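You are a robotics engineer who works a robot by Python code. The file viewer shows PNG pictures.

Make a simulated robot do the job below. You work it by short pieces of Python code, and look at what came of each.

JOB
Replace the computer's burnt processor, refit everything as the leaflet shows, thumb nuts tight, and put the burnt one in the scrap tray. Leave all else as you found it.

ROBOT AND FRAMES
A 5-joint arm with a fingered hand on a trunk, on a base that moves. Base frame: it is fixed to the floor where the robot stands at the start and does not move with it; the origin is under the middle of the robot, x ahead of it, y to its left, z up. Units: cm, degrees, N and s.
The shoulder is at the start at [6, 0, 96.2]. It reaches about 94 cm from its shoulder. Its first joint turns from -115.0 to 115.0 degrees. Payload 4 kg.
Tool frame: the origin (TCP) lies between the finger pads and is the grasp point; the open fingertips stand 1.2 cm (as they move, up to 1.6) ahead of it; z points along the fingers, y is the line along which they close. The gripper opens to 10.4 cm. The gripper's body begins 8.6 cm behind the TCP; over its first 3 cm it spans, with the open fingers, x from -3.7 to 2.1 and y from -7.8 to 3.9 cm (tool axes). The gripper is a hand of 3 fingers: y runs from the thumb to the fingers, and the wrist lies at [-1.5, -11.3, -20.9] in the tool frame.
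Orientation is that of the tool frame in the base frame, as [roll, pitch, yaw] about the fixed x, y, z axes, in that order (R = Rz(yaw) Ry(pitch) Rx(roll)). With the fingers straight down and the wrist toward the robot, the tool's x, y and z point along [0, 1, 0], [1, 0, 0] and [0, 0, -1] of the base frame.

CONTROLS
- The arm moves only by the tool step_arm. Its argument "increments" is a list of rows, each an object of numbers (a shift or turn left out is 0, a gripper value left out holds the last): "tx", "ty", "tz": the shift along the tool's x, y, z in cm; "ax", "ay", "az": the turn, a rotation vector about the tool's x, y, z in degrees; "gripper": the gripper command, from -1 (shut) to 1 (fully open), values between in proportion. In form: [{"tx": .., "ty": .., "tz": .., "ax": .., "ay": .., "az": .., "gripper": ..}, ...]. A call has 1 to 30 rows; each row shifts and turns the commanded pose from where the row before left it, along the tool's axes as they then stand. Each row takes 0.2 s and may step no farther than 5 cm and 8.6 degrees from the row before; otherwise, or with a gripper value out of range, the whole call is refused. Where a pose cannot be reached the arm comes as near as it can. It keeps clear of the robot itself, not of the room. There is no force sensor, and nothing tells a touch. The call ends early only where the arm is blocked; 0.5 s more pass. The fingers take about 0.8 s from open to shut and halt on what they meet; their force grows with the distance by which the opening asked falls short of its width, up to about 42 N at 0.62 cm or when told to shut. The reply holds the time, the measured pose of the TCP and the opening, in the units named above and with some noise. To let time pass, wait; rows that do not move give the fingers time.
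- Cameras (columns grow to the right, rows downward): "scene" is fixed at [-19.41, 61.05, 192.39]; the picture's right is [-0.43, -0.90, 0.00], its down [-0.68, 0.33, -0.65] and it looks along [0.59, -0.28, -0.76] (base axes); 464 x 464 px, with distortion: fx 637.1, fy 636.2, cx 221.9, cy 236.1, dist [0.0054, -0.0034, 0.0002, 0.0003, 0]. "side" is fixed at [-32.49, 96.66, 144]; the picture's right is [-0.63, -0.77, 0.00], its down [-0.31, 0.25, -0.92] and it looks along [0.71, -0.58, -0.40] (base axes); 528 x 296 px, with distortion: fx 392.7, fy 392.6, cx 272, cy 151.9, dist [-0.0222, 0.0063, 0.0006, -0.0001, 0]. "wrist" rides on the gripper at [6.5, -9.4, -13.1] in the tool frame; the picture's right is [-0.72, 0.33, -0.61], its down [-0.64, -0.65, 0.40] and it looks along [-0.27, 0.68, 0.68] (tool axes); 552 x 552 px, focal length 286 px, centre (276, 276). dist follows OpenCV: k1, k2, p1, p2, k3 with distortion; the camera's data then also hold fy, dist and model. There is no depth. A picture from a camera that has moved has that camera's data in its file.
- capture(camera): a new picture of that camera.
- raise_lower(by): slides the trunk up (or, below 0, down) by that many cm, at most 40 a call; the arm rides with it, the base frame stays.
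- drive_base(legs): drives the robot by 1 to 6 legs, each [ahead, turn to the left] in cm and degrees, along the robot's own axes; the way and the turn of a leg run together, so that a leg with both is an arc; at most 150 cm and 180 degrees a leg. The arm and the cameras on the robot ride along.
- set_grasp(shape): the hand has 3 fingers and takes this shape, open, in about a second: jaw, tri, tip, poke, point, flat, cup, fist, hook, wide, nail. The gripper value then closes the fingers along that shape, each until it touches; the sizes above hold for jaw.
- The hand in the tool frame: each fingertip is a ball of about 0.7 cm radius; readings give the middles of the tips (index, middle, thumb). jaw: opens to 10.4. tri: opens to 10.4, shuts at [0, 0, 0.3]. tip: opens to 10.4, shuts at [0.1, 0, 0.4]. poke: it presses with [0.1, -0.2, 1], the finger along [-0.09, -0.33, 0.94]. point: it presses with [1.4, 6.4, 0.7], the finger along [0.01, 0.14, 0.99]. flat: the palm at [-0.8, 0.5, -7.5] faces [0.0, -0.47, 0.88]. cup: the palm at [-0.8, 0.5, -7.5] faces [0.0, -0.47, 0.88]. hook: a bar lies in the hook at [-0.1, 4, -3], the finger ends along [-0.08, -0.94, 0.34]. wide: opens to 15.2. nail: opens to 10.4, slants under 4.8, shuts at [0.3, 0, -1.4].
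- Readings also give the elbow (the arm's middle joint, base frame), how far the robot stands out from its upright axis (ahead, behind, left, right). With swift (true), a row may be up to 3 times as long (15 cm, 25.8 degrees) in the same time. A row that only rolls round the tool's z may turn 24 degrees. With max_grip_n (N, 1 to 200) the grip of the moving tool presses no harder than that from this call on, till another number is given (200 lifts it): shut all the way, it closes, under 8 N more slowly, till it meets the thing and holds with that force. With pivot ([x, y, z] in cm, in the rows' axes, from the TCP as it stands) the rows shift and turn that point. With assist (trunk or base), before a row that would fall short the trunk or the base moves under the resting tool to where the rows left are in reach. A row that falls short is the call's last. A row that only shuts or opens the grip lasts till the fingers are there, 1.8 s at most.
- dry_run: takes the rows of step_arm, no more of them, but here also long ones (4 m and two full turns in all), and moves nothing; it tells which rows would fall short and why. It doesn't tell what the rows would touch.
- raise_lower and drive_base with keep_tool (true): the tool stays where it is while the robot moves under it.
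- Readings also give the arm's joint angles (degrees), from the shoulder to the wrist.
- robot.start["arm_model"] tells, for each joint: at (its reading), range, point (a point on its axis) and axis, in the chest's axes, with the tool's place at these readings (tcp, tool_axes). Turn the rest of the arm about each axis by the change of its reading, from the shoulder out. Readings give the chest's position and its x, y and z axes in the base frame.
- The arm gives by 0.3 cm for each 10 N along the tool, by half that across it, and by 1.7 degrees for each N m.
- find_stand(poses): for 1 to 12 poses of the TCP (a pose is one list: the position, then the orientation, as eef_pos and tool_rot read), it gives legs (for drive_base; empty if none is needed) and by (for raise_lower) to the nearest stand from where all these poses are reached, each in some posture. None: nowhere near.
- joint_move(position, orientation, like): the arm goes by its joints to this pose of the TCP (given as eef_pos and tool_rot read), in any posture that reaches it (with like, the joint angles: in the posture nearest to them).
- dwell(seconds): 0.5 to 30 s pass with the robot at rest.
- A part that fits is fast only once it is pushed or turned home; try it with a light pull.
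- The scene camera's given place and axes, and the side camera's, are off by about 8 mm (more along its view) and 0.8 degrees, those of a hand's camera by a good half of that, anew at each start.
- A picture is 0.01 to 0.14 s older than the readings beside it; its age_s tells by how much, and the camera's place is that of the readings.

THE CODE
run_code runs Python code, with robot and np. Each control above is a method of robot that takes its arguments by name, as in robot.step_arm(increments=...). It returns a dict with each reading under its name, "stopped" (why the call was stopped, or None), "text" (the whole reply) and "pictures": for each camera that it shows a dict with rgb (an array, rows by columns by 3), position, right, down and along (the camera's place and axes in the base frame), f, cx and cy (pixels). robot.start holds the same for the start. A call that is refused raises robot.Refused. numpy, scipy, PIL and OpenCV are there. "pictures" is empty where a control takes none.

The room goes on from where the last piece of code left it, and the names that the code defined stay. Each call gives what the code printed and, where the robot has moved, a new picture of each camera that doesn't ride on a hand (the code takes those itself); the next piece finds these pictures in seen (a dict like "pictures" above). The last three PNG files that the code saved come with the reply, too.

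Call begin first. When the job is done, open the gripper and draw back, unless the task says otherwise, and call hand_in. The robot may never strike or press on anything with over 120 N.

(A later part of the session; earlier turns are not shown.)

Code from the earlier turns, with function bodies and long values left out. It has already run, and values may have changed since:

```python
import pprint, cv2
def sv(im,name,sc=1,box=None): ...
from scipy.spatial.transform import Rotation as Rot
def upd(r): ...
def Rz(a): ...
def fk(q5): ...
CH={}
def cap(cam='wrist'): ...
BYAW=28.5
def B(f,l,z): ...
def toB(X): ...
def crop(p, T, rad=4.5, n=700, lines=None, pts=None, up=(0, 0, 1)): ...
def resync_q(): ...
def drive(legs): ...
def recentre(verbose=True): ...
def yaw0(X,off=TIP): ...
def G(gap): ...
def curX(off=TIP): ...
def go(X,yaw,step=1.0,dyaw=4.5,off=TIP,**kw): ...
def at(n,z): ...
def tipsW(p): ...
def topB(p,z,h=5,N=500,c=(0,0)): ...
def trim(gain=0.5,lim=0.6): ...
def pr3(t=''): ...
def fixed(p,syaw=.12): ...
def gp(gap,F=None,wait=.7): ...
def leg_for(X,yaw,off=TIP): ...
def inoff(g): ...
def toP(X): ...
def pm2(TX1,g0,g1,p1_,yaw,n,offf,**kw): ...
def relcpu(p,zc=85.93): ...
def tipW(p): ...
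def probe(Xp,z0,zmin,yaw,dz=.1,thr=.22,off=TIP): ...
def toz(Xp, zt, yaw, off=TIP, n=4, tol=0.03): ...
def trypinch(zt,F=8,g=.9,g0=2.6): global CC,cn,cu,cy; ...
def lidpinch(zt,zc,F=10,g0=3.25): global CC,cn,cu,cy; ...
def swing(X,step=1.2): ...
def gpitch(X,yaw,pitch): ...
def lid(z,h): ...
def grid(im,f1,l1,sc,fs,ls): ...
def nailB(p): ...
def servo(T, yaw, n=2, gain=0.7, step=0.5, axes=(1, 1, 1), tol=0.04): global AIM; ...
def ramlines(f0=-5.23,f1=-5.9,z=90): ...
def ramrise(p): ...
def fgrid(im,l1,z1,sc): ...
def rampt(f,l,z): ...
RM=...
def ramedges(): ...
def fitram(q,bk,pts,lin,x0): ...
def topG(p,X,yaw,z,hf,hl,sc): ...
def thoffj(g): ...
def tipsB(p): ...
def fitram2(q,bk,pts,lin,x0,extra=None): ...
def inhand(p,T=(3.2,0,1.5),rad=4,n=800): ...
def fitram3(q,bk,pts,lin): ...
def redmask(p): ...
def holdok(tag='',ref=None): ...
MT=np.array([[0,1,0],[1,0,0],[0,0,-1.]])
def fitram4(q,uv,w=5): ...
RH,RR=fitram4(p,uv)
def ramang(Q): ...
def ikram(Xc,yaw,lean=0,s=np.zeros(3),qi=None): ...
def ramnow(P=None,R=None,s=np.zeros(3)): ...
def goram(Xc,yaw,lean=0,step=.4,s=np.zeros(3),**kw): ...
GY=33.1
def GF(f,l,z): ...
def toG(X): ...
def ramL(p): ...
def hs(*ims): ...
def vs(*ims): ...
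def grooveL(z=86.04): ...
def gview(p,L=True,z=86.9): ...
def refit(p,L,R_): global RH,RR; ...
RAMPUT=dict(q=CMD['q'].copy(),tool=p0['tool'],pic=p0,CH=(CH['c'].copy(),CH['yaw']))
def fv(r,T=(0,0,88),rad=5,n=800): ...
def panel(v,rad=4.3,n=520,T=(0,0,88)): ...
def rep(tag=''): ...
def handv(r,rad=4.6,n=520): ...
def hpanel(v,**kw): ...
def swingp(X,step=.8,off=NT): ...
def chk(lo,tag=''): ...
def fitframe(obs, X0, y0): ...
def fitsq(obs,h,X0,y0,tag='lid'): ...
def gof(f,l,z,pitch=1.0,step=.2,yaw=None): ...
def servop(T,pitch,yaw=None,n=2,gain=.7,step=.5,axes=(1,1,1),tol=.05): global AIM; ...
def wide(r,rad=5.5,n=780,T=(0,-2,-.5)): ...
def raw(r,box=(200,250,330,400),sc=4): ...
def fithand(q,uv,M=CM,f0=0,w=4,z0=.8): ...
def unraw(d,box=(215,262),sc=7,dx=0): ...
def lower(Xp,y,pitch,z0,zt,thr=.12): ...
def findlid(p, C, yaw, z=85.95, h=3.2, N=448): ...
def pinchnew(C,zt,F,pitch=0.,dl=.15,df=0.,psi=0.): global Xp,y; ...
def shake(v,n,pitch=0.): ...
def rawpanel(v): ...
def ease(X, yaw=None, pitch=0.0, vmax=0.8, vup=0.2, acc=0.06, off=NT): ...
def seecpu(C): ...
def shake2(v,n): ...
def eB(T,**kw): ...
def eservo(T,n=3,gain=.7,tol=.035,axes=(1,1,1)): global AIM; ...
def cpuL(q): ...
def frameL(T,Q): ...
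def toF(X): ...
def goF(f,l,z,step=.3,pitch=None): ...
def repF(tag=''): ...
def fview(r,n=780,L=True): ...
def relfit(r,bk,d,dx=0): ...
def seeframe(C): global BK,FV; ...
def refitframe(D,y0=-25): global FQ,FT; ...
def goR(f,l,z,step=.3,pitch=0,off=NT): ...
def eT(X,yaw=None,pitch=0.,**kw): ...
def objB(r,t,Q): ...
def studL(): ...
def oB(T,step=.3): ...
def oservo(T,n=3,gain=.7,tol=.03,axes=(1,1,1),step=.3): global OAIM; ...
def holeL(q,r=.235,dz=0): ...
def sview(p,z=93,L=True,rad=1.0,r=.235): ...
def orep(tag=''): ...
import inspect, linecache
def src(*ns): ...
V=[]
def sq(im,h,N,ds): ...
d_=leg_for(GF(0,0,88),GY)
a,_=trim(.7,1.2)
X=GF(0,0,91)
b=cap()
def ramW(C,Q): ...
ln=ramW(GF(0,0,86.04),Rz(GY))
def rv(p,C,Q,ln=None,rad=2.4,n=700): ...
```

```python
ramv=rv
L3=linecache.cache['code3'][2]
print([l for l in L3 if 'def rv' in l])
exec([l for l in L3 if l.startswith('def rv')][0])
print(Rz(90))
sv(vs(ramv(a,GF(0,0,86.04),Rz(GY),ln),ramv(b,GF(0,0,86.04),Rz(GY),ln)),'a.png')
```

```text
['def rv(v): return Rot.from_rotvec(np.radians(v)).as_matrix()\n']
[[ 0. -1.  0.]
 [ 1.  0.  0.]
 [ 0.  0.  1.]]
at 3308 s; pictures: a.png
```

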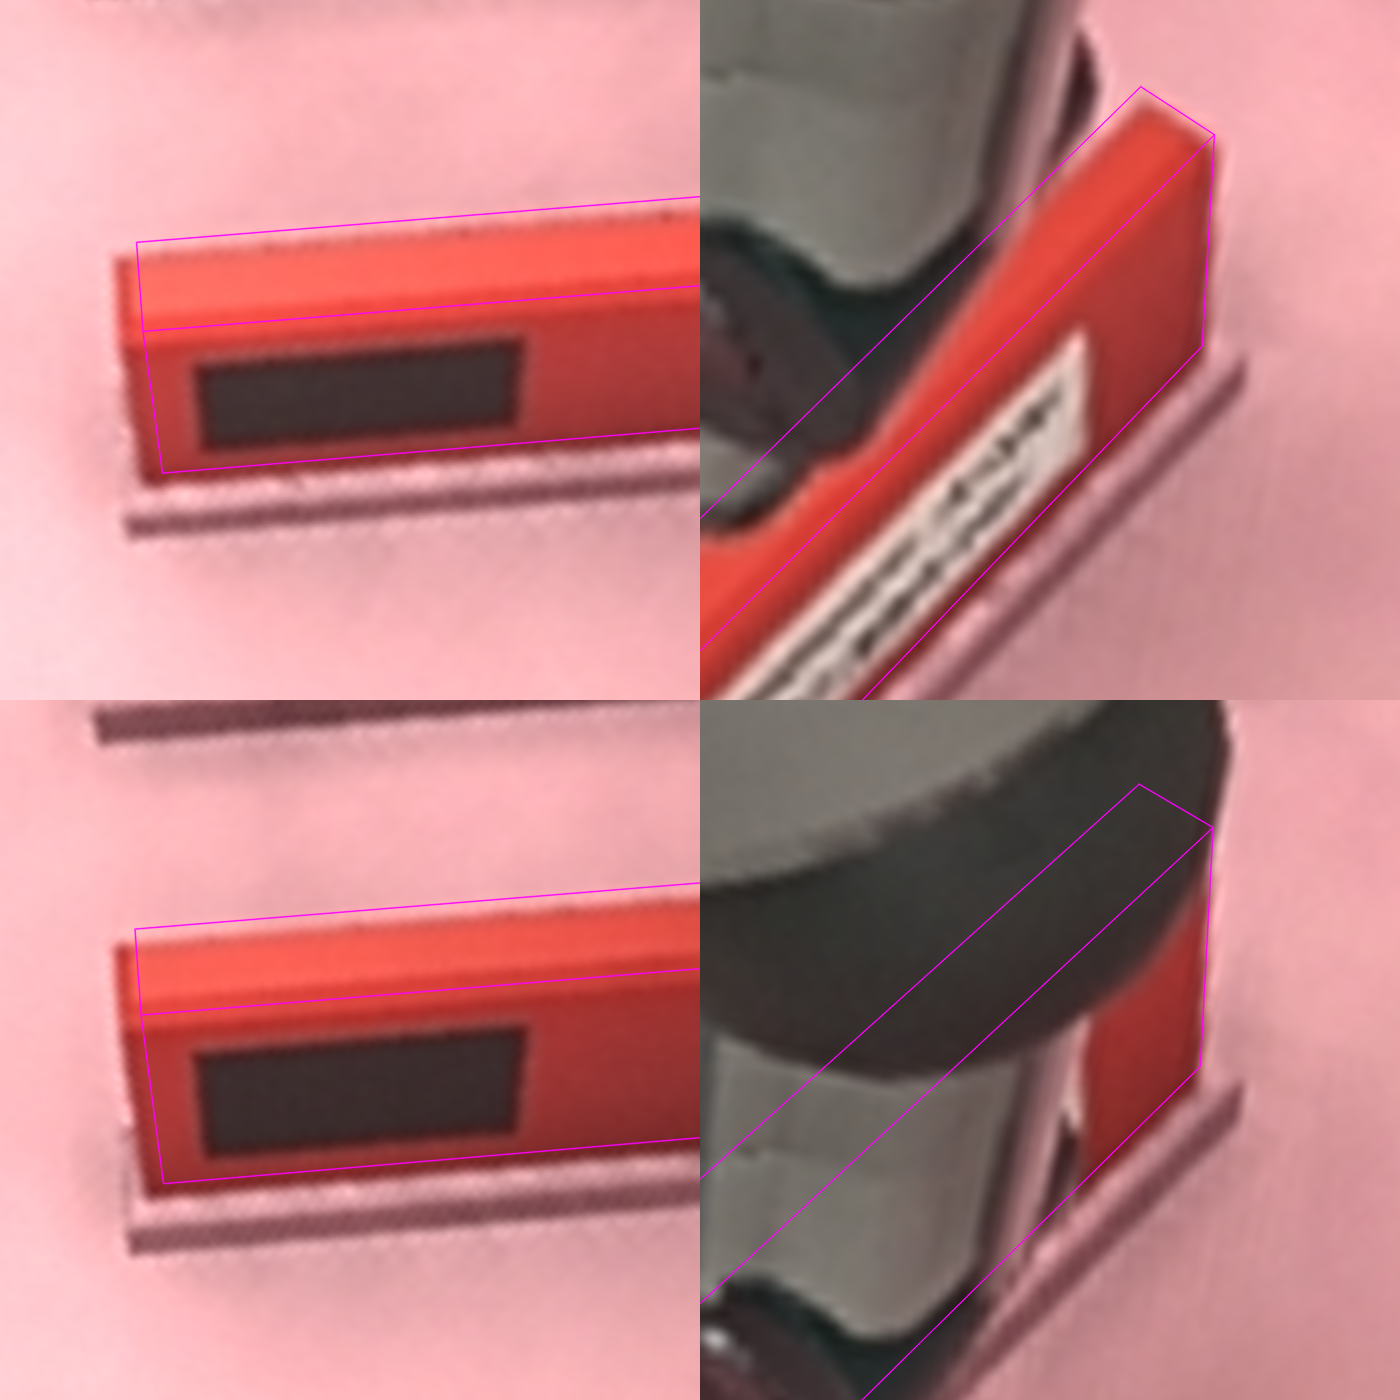

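```python
print('in-hand before',RH@MT,ramang(MT.T@RR))
RC_=GF(-.1,.1,86.02)
def RF(f,l,z): return at(RC_,z)+Rz(GY)@[f,l,0]
X=RF(0,0,95);go(X,yaw0(X),step=1.0)
yin=ramang(MT.T@RR)[2]
d_=leg_for(RF(0,2.1,88),GY-.5*yin);print(d_)
drive([[d_,0]]);resync_q();recentre()
X=RF(0,2.1,93);go(X,yaw0(X),step=1.0);a,_=trim(.7,1.2)
X=RF(0,2.1,90);go(X,yaw0(X),step=.7);print(yaw0(X));trim(.7,1.2);b=cap()
print([toG(t)-[-.1,.1,0] for t in tipsW(b)])
ln=ramW(RC_,Rz(GY))
sv(vs(ramv(a,RC_,Rz(GY),ln),ramv(b,RC_,Rz(GY),ln)),'a.png')
```

```text
in-hand before [-0.14 -2.08 -2.15] [ 2.04  2.92 -1.89]
-1.30560305172595
stopped None chest [ 18.42  -8.27 112.14] -55.8 shoulder B [-48.04 -46.69 112.14] err (array([ 0.05, -0.16, -0.03]), array([-0.11,  0.04, -0.03]))
recentre [0.13 0.02 0.02] [-0.02 -0.07  0.03] 0.015
34.09241088245063
[array([ 2.08,  2.69, 89.96]), array([ 2.04,  0.98, 90.01]), array([-2.11,  1.98, 90.09])]
at 3313 s; pictures: scene, side, a.png
```

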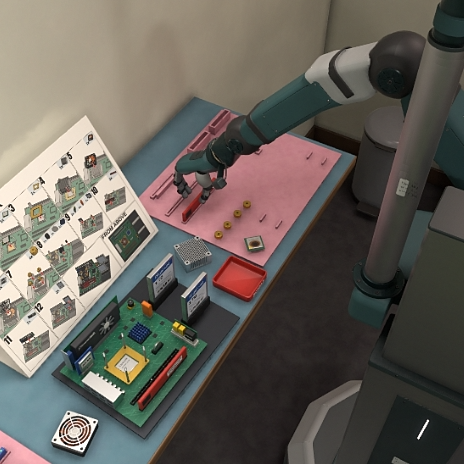

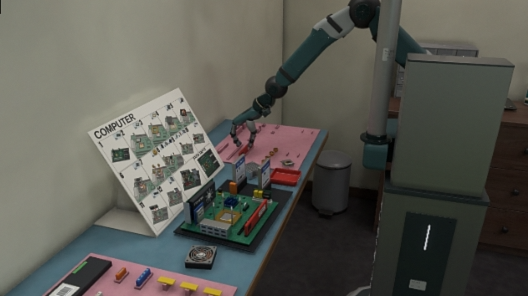

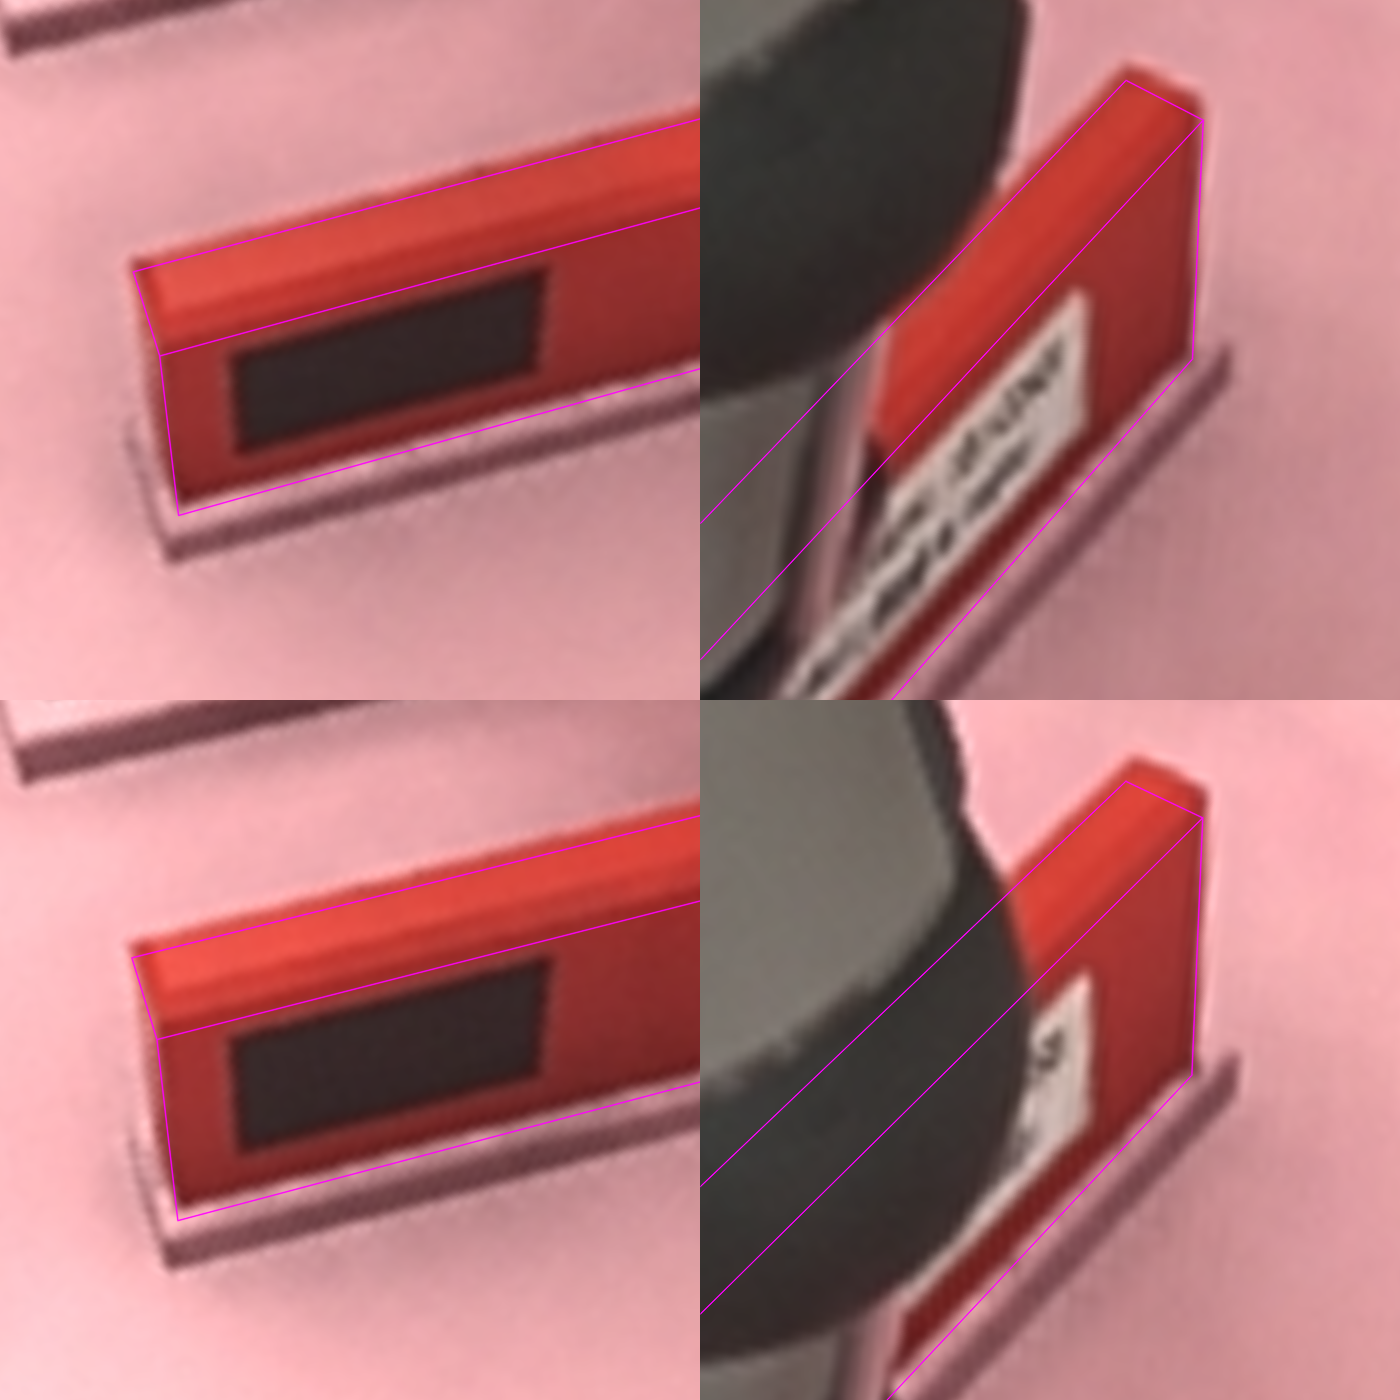

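```python
gp(1.6,10)
X=RF(.05,2.1,88.05);y=yaw0(X);go(X,y,step=.4);upd(robot.dwell(seconds=.5));a=cap();print([toG(t)-[-.1,.1,0] for t in tipsW(a)])
upd(robot.step_arm(increments=[{'gripper':G(.1)},{},{}],max_grip_n=10));upd(robot.dwell(seconds=1));pr3('shut')
upd(robot.step_arm(increments=[{'gripper':-1},{},{}],max_grip_n=18));upd(robot.dwell(seconds=.6));pr3('firm');b=cap();print([toG(t)-[-.1,.1,0] for t in tipsW(b)])
P,R=b['tool'];RH=R.T@(RC_+Rz(GY)@[.06,0,.03]-P);RR=R.T@Rz(GY)
eT(X+[0,0,1.5],vup=.2);upd(robot.dwell(seconds=.5));c=cap();pr3('up')
def hv(p,L=True,rad=2.4,n=700):
    P,R=p['tool'];C=P+R@RH;Q=R@RR
    return ramv(p,C,Q,ramW(C,Q)+ramL(p)[1:] if L else None,rad,n)
sv(vs(hv(b),hv(c)),'a.png')
```

```text
[array([ 1.66,  2.62, 88.1 ]), array([ 1.63,  0.9 , 88.19]), array([-1.38,  1.97, 88.23])]
shut 0.21 0.3 [[0.68, 0.75, 0.35], [-1.07, 0.7, 0.33], [0.01, -0.95, 0.34]] 3319.2
firm 0.12 0.13 [[0.87, 0.61, 0.36], [-1.0, 0.65, 0.31], [0.11, -0.92, 0.3]] 3321.2
[array([ 0.84,  2.95, 88.12]), array([ 0.92,  1.08, 88.17]), array([-0.67,  2.17, 88.18])]
up 0.1 0.17 [[0.59, 0.72, 0.39], [-0.96, 0.6, 0.3], [0.16, -0.85, 0.32]] 3324.3
at 3324 s; pictures: scene, side, a.png
```

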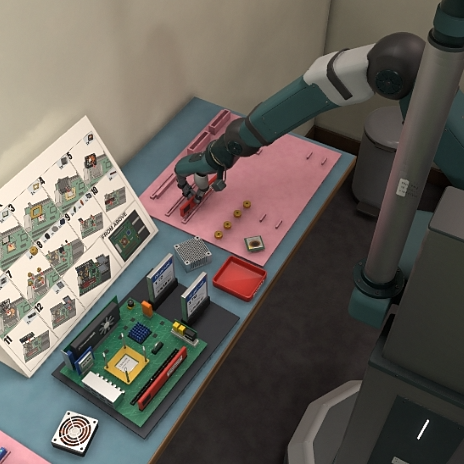

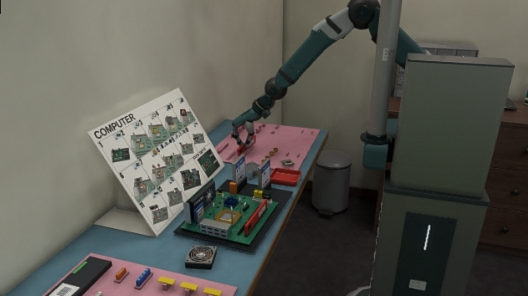

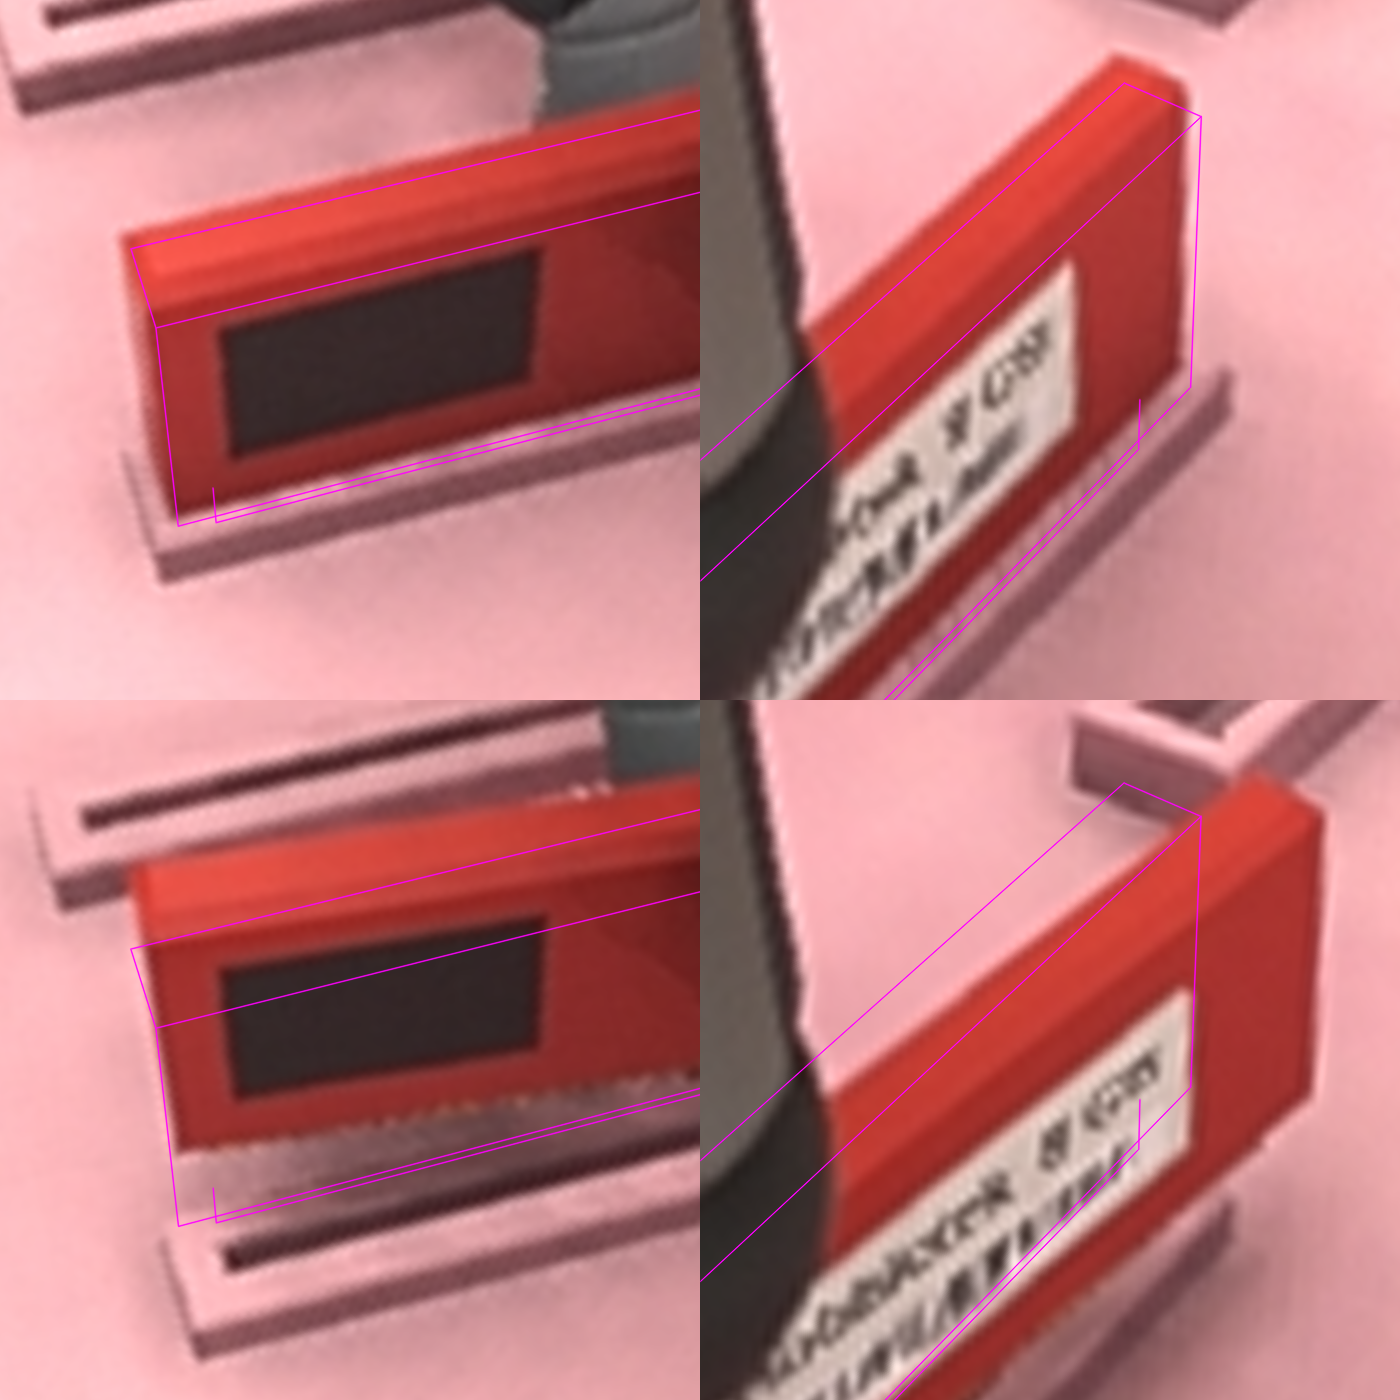

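```python
def refit2(p,L,R_,w=3):
    global RH,RR
    uv={k:np.array(gview.L(*v)[1:]) for k,v in L.items()};uv.update({k:np.array(gview.R(*v)[1:]) for k,v in R_.items()})
    RH,RR=fitram4(p,uv,w)
refit2(c,dict(ft=(131,163),nt=(155,243),nb=(179,452),TL=(219,268),TR=(548,213),BR=(539,346),BL=(233,404)),dict(rnb=(612,398),rnt=(624,112),rft=(553,70)))
print(ramang(c['tool'][1]@RR))
eT(X+[0,0,4],vup=.3);upd(robot.dwell(seconds=5));d=cap();pr3()
sv(vs(hv(c),hv(d)),'a.png')
```

```text
fit (fwd,left,up; lean,roll,yaw) [-0.48 -2.19 -2.17  0.89 -1.25 -7.53] [-0.7  0.2 -1.  -0.6 -0.4  0.1  0.6 -0.   0.6  0.1  0.3  0.3  0.9 -0.1  0.6  0.1 -0.3  0.1 -0.6 -0.1  0.5]
[ 0.91 -1.29 26.77]
 0.19 0.11 [[0.9, 0.45, 0.24], [-1.12, 0.75, 0.19], [0.14, -1.06, 0.33]] 3331.5
at 3332 s; pictures: scene, side, a.png
```

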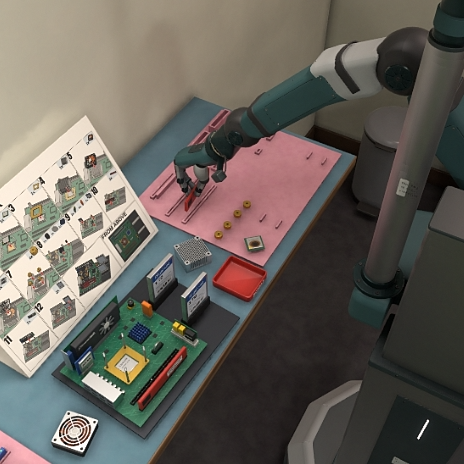

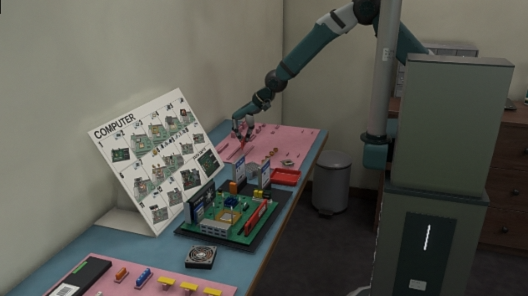

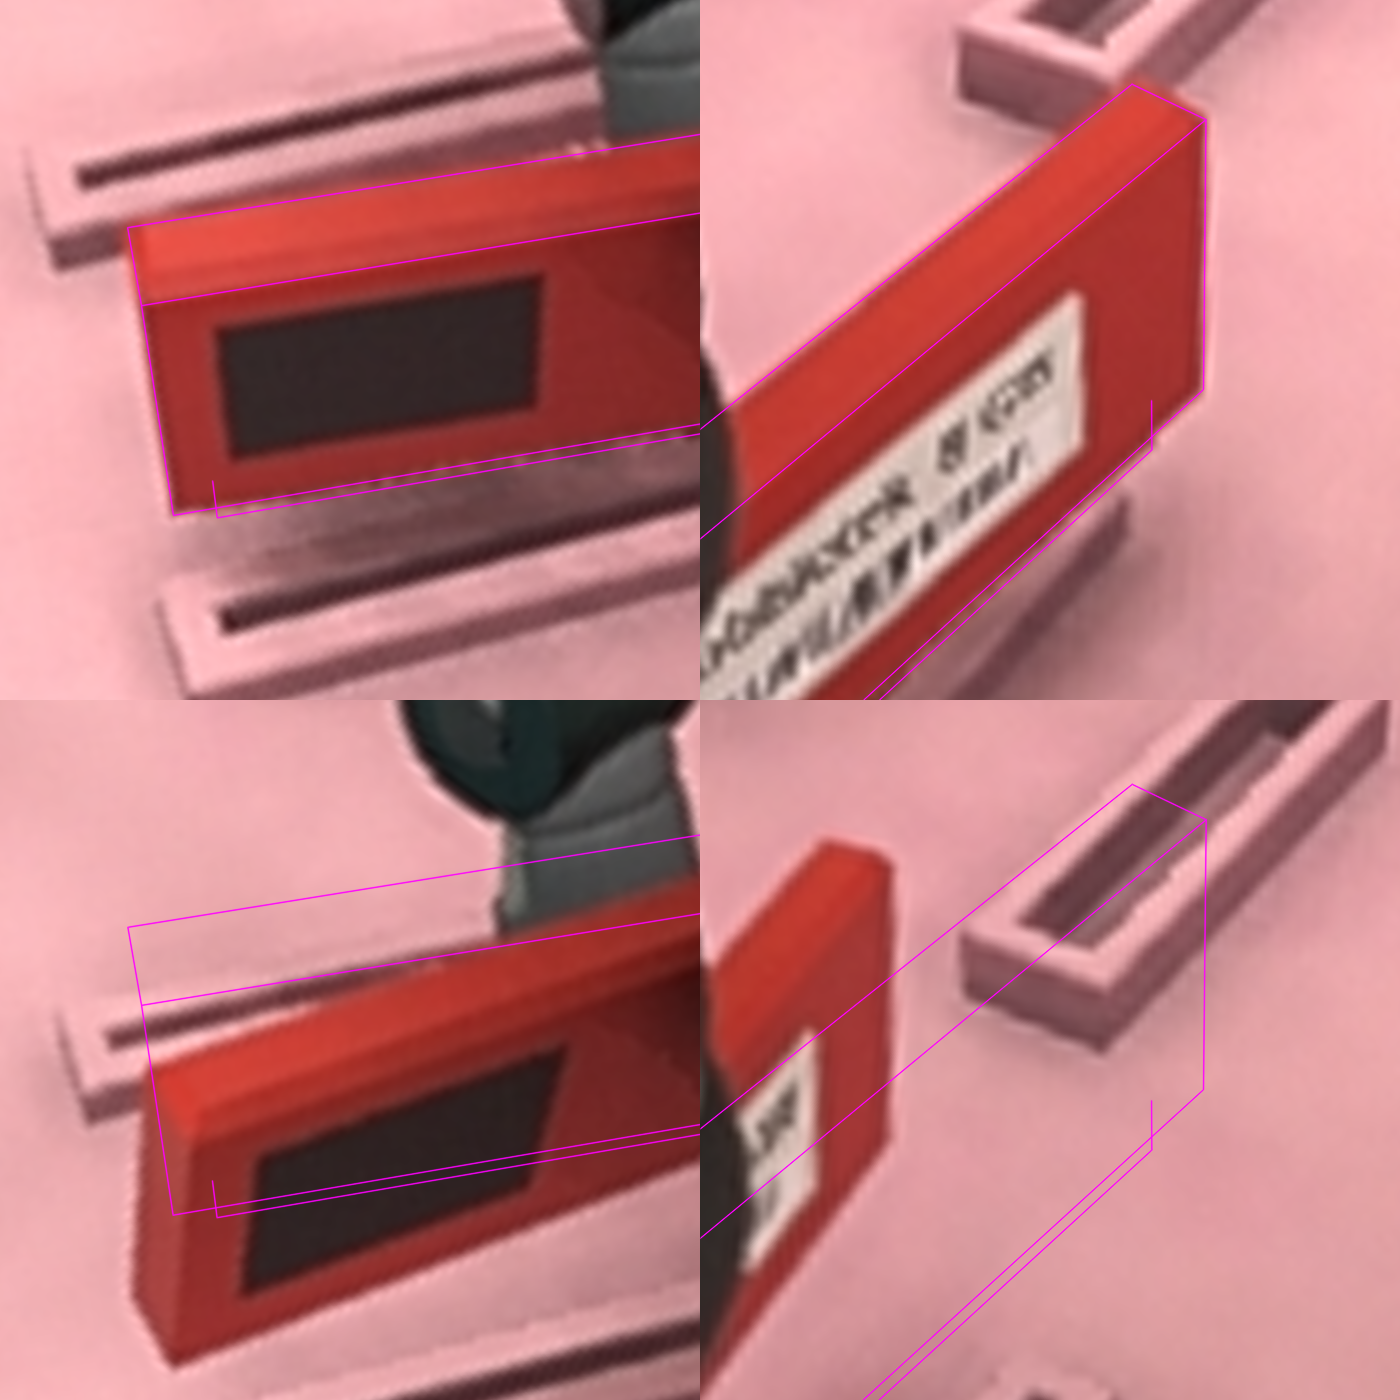

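```python
refit2(d,dict(ft=(149,363),nt=(187,438),nb=(177,667),TL=(259,459),TR=(567,343),BR=(528,488),BL=(240,599)),dict(rnb=(191,440),rnt=(193,160),rft=(127,139)))
print(ramang(d['tool'][1]@RR))
V=[]
for k in range(3):
    upd(robot.dwell(seconds=1));V.append(cap());pr3()
sv(vs(*[hv(p,n=450) for p in V]),'a.png')
```

```text
fit (fwd,left,up; lean,roll,yaw) [-0.01 -1.66 -2.52  0.37  6.09  9.14] [-1.  -0.3 -0.7  0.9 -0.3 -0.2  0.6 -0.5  0.5 -0.1  0.8  0.   0.7 -0.   0.5  0.4 -0.4  0.5 -0.5 -0.7  0.8]
[ 0.37  6.1  43.49]
 0.17 0.23 [[0.45, 0.62, 0.45], [-1.14, 0.65, 0.25], [0.09, -1.01, 0.25]] 3332.5
 0.17 0.23 [[0.45, 0.62, 0.45], [-1.14, 0.65, 0.25], [0.09, -1.01, 0.25]] 3333.5
 0.17 0.16 [[0.45, 0.62, 0.45], [-1.05, 0.56, 0.29], [0.03, -0.94, 0.3]] 3334.5
at 3335 s; pictures: scene, side, a.png
```

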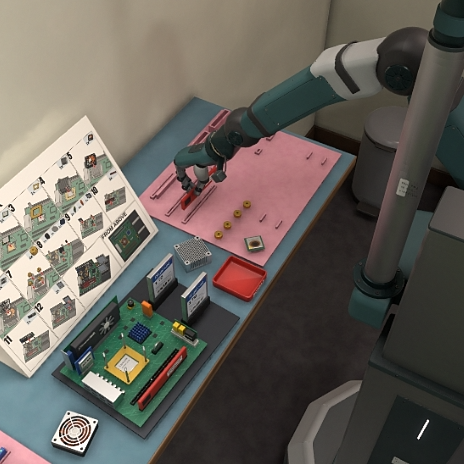

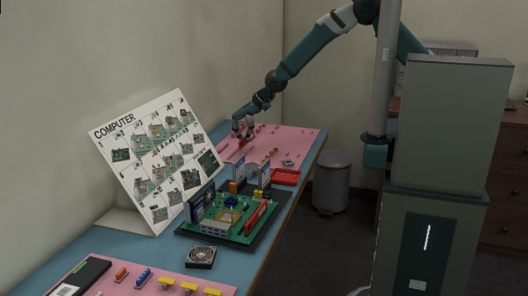

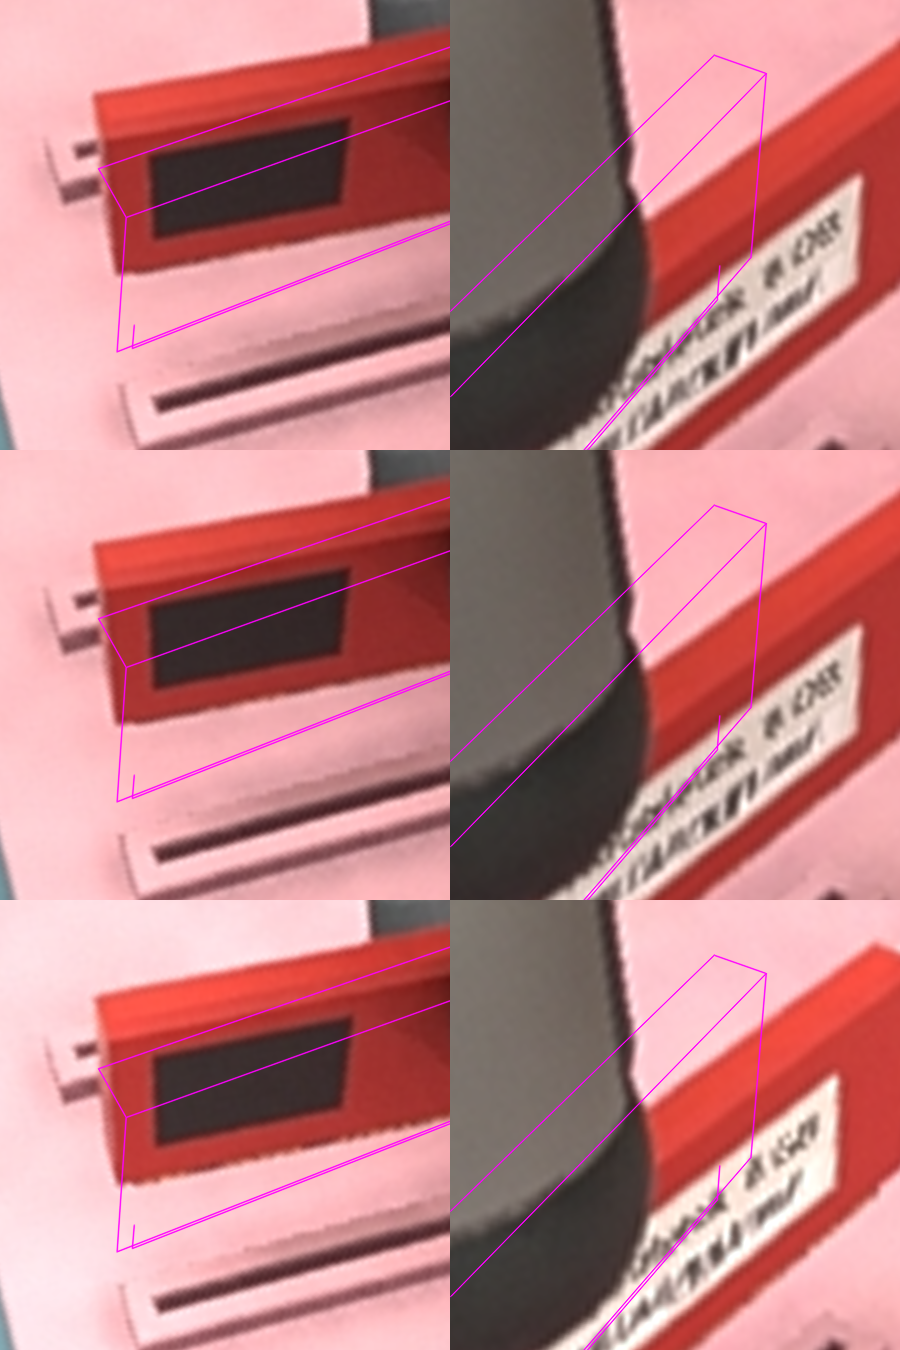

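```python
upd(robot.step_arm(increments=[{},{}],max_grip_n=10))
eT(X+[0,0,2.2]);V=[]
for k in range(6):
    upd(robot.dwell(seconds=.8));V.append(cap());pr3()
sv(vs(hs(*[raw(p,(130,230,430,480),1.6) for p in V[:3]]),hs(*[raw(p,(130,230,430,480),1.6) for p in V[3:]])),'a.png')
```

```text
0.24 0.21 [[0.45, 0.62, 0.45], [-1.15, 0.72, 0.4], [0.02, -0.99, 0.28]] 3337.3
 0.24 0.21 [[0.45, 0.62, 0.45], [-1.15, 0.72, 0.4], [0.02, -0.99, 0.28]] 3338.1
 0.24 0.21 [[0.45, 0.62, 0.45], [-1.15, 0.72, 0.4], [0.02, -0.99, 0.28]] 3338.9
 0.24 0.21 [[0.45, 0.62, 0.45], [-1.15, 0.72, 0.4], [0.02, -0.99, 0.28]] 3339.7
 0.21 0.21 [[0.45, 0.62, 0.45], [-1.1, 0.74, 0.32], [0.02, -0.99, 0.28]] 3340.5
 0.21 0.21 [[0.45, 0.62, 0.45], [-1.1, 0.74, 0.32], [0.02, -0.99, 0.28]] 3341.3
at 3341 s; pictures: scene, side, a.png
```

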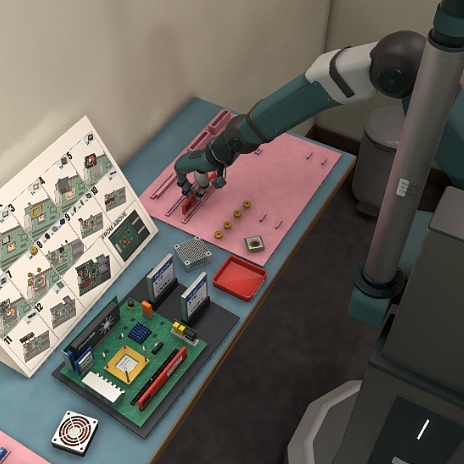

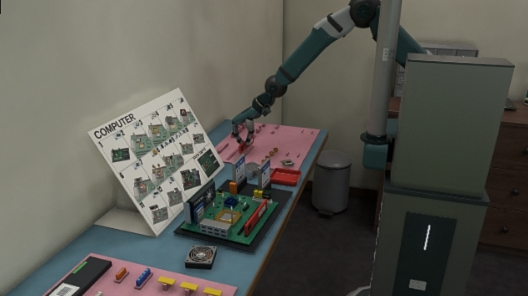

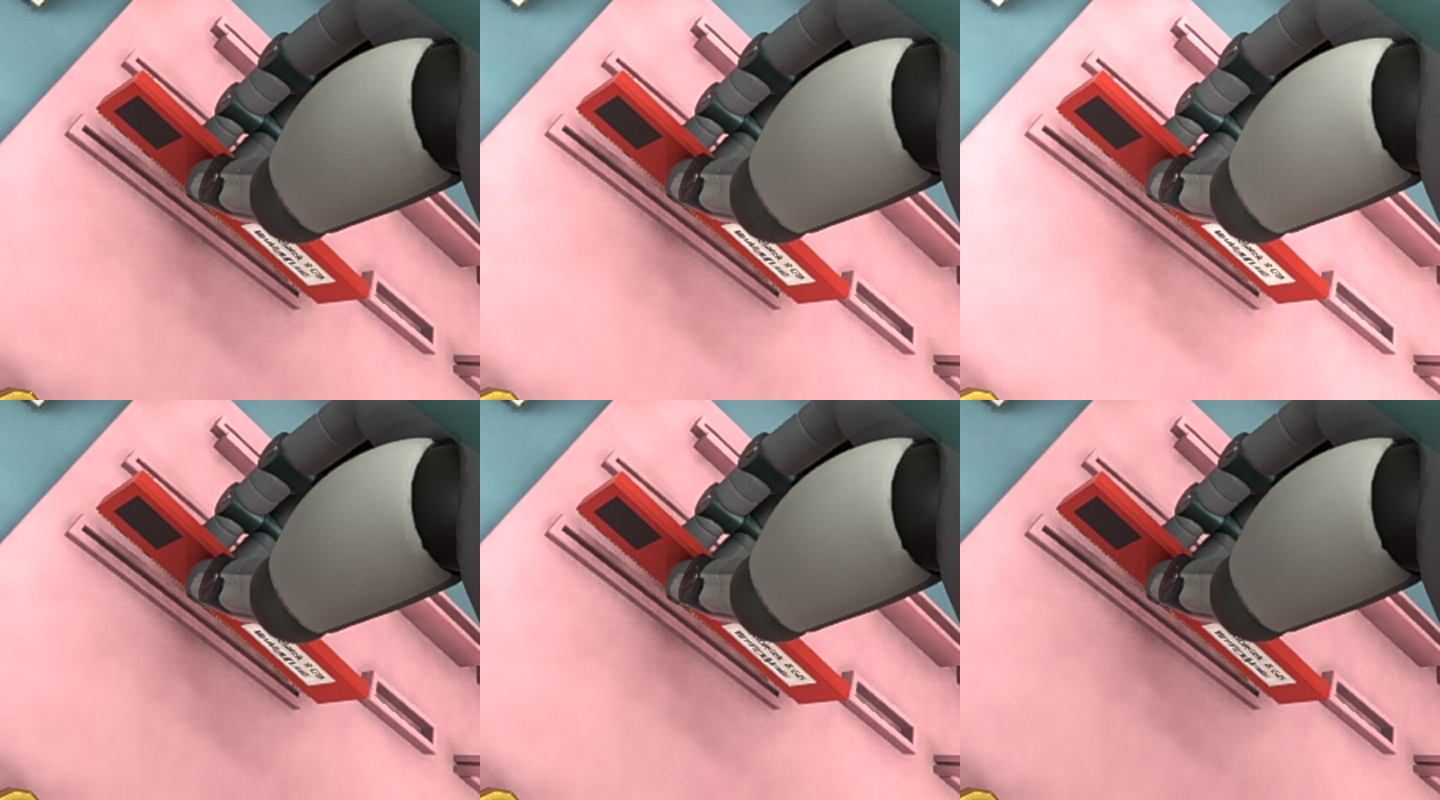

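```python
from scipy.ndimage import map_coordinates,gaussian_filter
def projN(p,X):
    d=np.atleast_2d(X)-p['position'];z=d@p['along'];return np.c_[p['cx']+p['f']*(d@p['right'])/z,p['cy']+p['f']*(d@p['down'])/z]
p=V[-1]
RH,RR=MT@np.array([-.48,-2.0,-2.3]),MT@Rot.from_euler('yxz',[1,1,-7.5],degrees=True).as_matrix()
V=[]
for k in range(3):
    upd(robot.dwell(seconds=3));V.append(cap());pr3()
p=V[-1]
sv(vs(hv(V[0]),hv(p,False)),'a.png')
```

```text
 0.14 0.17 [[0.57, 0.58, 0.38], [-1.1, 0.74, 0.32], [0.02, -0.99, 0.28]] 3344.3
 0.14 0.17 [[0.57, 0.58, 0.38], [-1.1, 0.74, 0.32], [0.02, -0.99, 0.28]] 3347.3
 0.14 0.17 [[0.57, 0.58, 0.38], [-1.1, 0.74, 0.32], [0.02, -0.99, 0.28]] 3350.3
at 3350 s; pictures: scene, side, a.png
```

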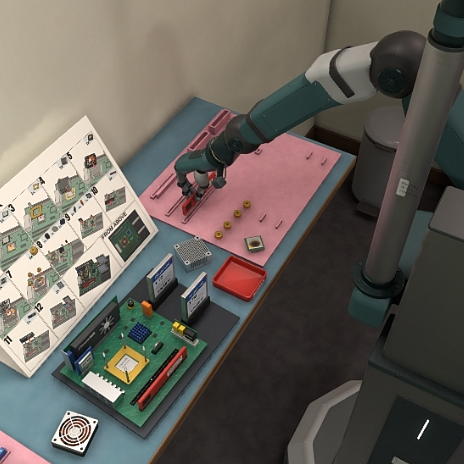

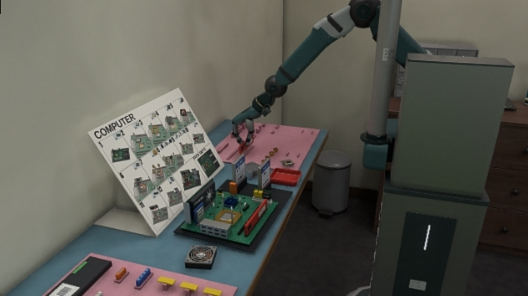

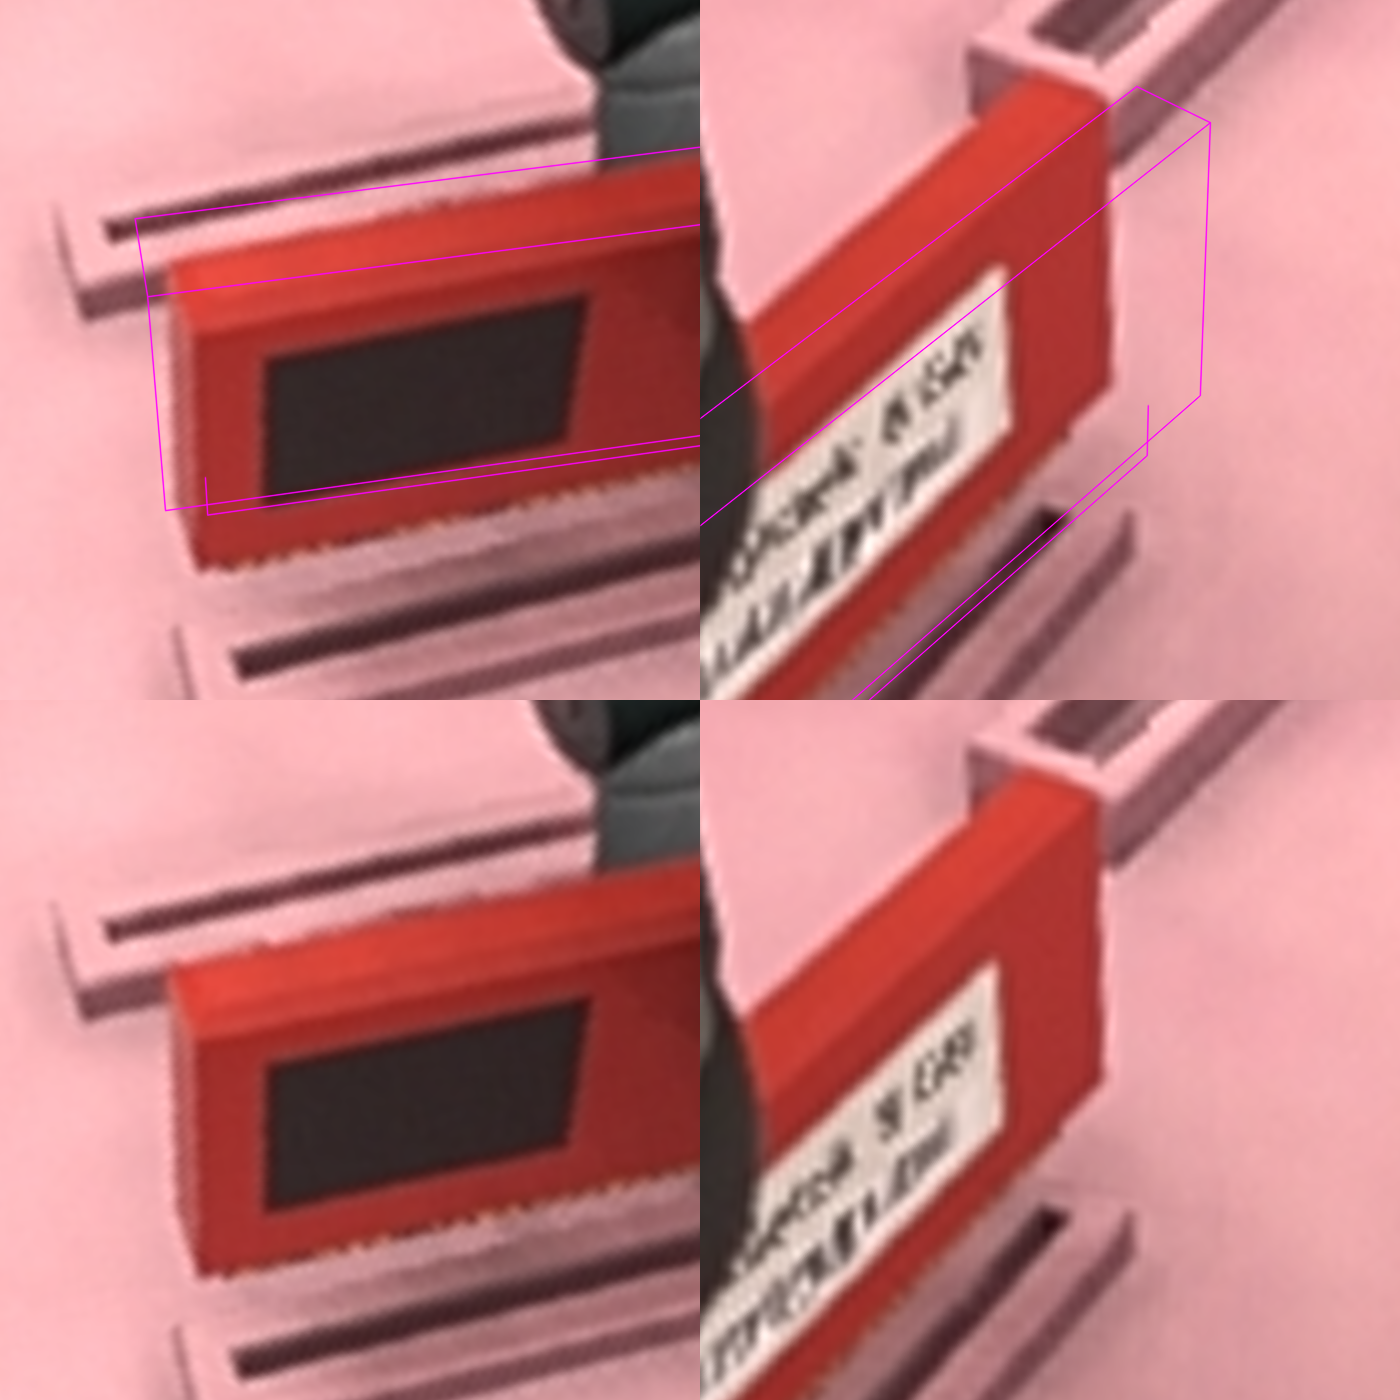

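```python
refit2(p,dict(ft=(170,264),nt=(197,338),nb=(201,576),TL=(265,364),TR=(592,296),BR=(568,443),BL=(264,516)),dict(rnb=(406,382),rnt=(399,97),rft=(329,66)))
print(ramang(p['tool'][1]@RR),toG(ramnow(*p['tool'])[0]))
for yw,ln_ in [(GY,0)]:
    q=ikram(GF(0,0,86.8),yw,ln_);P,R=fk(q);print(ramang(R@RR),P)
sv(hv(p),'a.png')
```

```text
fit (fwd,left,up; lean,roll,yaw) [-0.4  -2.08 -2.41  4.28  3.29 -0.75] [-0.7 -0.1 -0.7  0.1 -0.2 -0.   0.5  0.   0.5 -0.1  0.2  0.1  0.7 -0.2  0.6  0.2 -0.1  0.2 -0.7 -0.3  0.7]
[ 4.33  3.27 33.53] [-0.34  0.19 88.32]
[ 0.    3.64 33.1 ] [72.64 22.83 89.24]
at 3350 s; pictures: a.png
```

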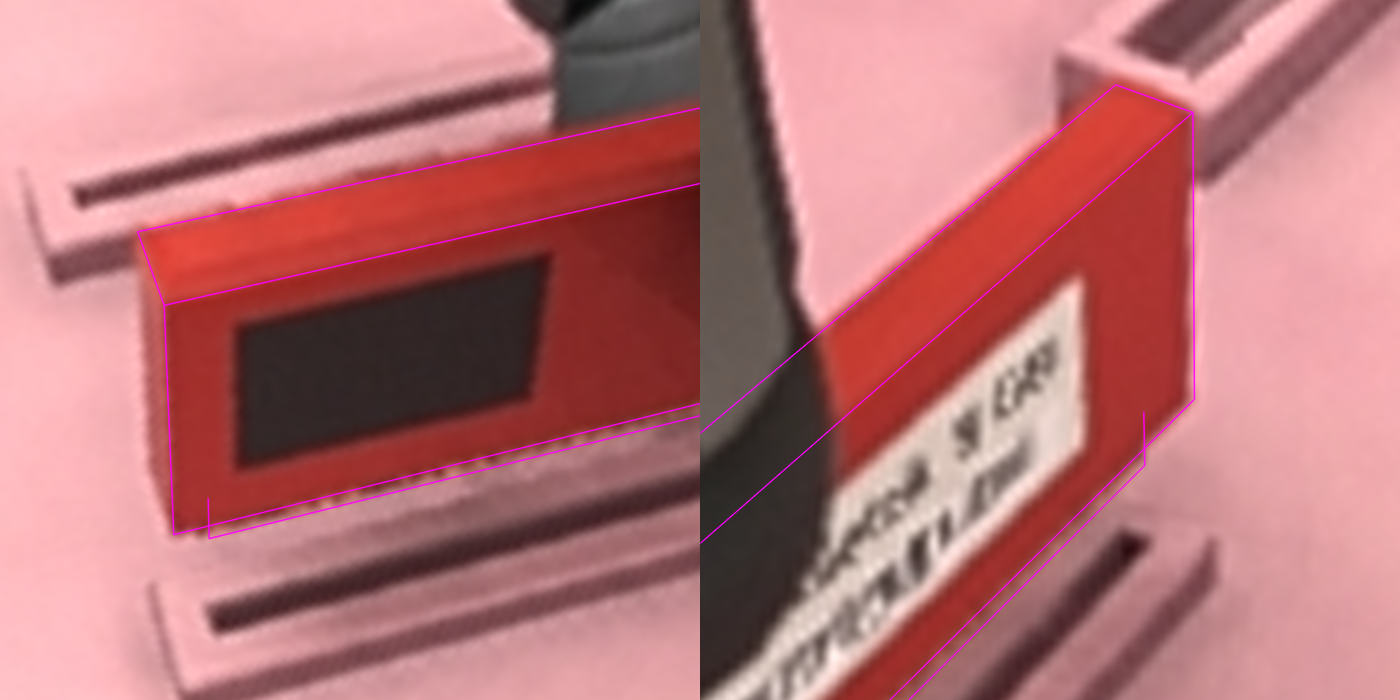

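```python
HREF=p
def leg_ram(Xc,yaw):
    c0=CH['c'].copy();h=CH['C'][:,0];out=[];d0=leg_for(Xc+Rz(yaw)@[0,2.1,0],yaw)
    for d in(d0-2,d0+2):
        qi=ikram(Xc-h*d,yaw,0);out.append(ramang(fk(qi)[1]@RR)[1])
    return d0-2+4*(0-out[0])/(out[1]-out[0]),d0
print(toB(curX()))
eT(curX()+[0,0,4],vup=.4);holdok()
b_=toB(curX());Xn=B(0,b_[1],100.8)
eT(at(curX(),100.8),vup=.6);holdok();eT(Xn);holdok()
SL=B(-5.565,-1.23,87.95)
d_,d0=leg_ram(SL,BYAW);print(d_,d0,toB(curX()))
```

```text
[ 13.67 -39.76  90.25]
 overlap 0.918 0.09 0.18
 overlap 0.909 0.09 0.18
 overlap 0.893 0.14 0.15
-49.39153777270869 -46.22152193034843 [  0.   -39.76 100.8 ]
at 3360 s; pictures: scene, side
```

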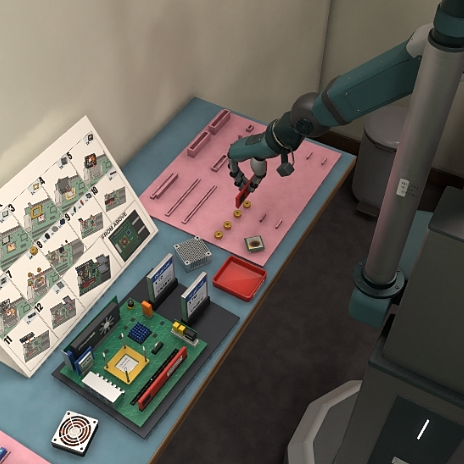

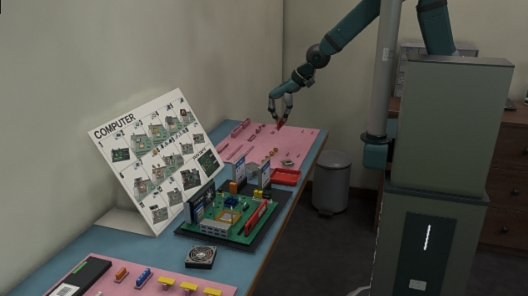

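```python
p=cap();pr3();sv(hv(p),'a.png')
```

```text
0.14 0.15 [[0.57, 0.58, 0.38], [-1.1, 0.74, 0.32], [0.05, -0.97, 0.25]] 3359.9
at 3360 s; pictures: a.png
```

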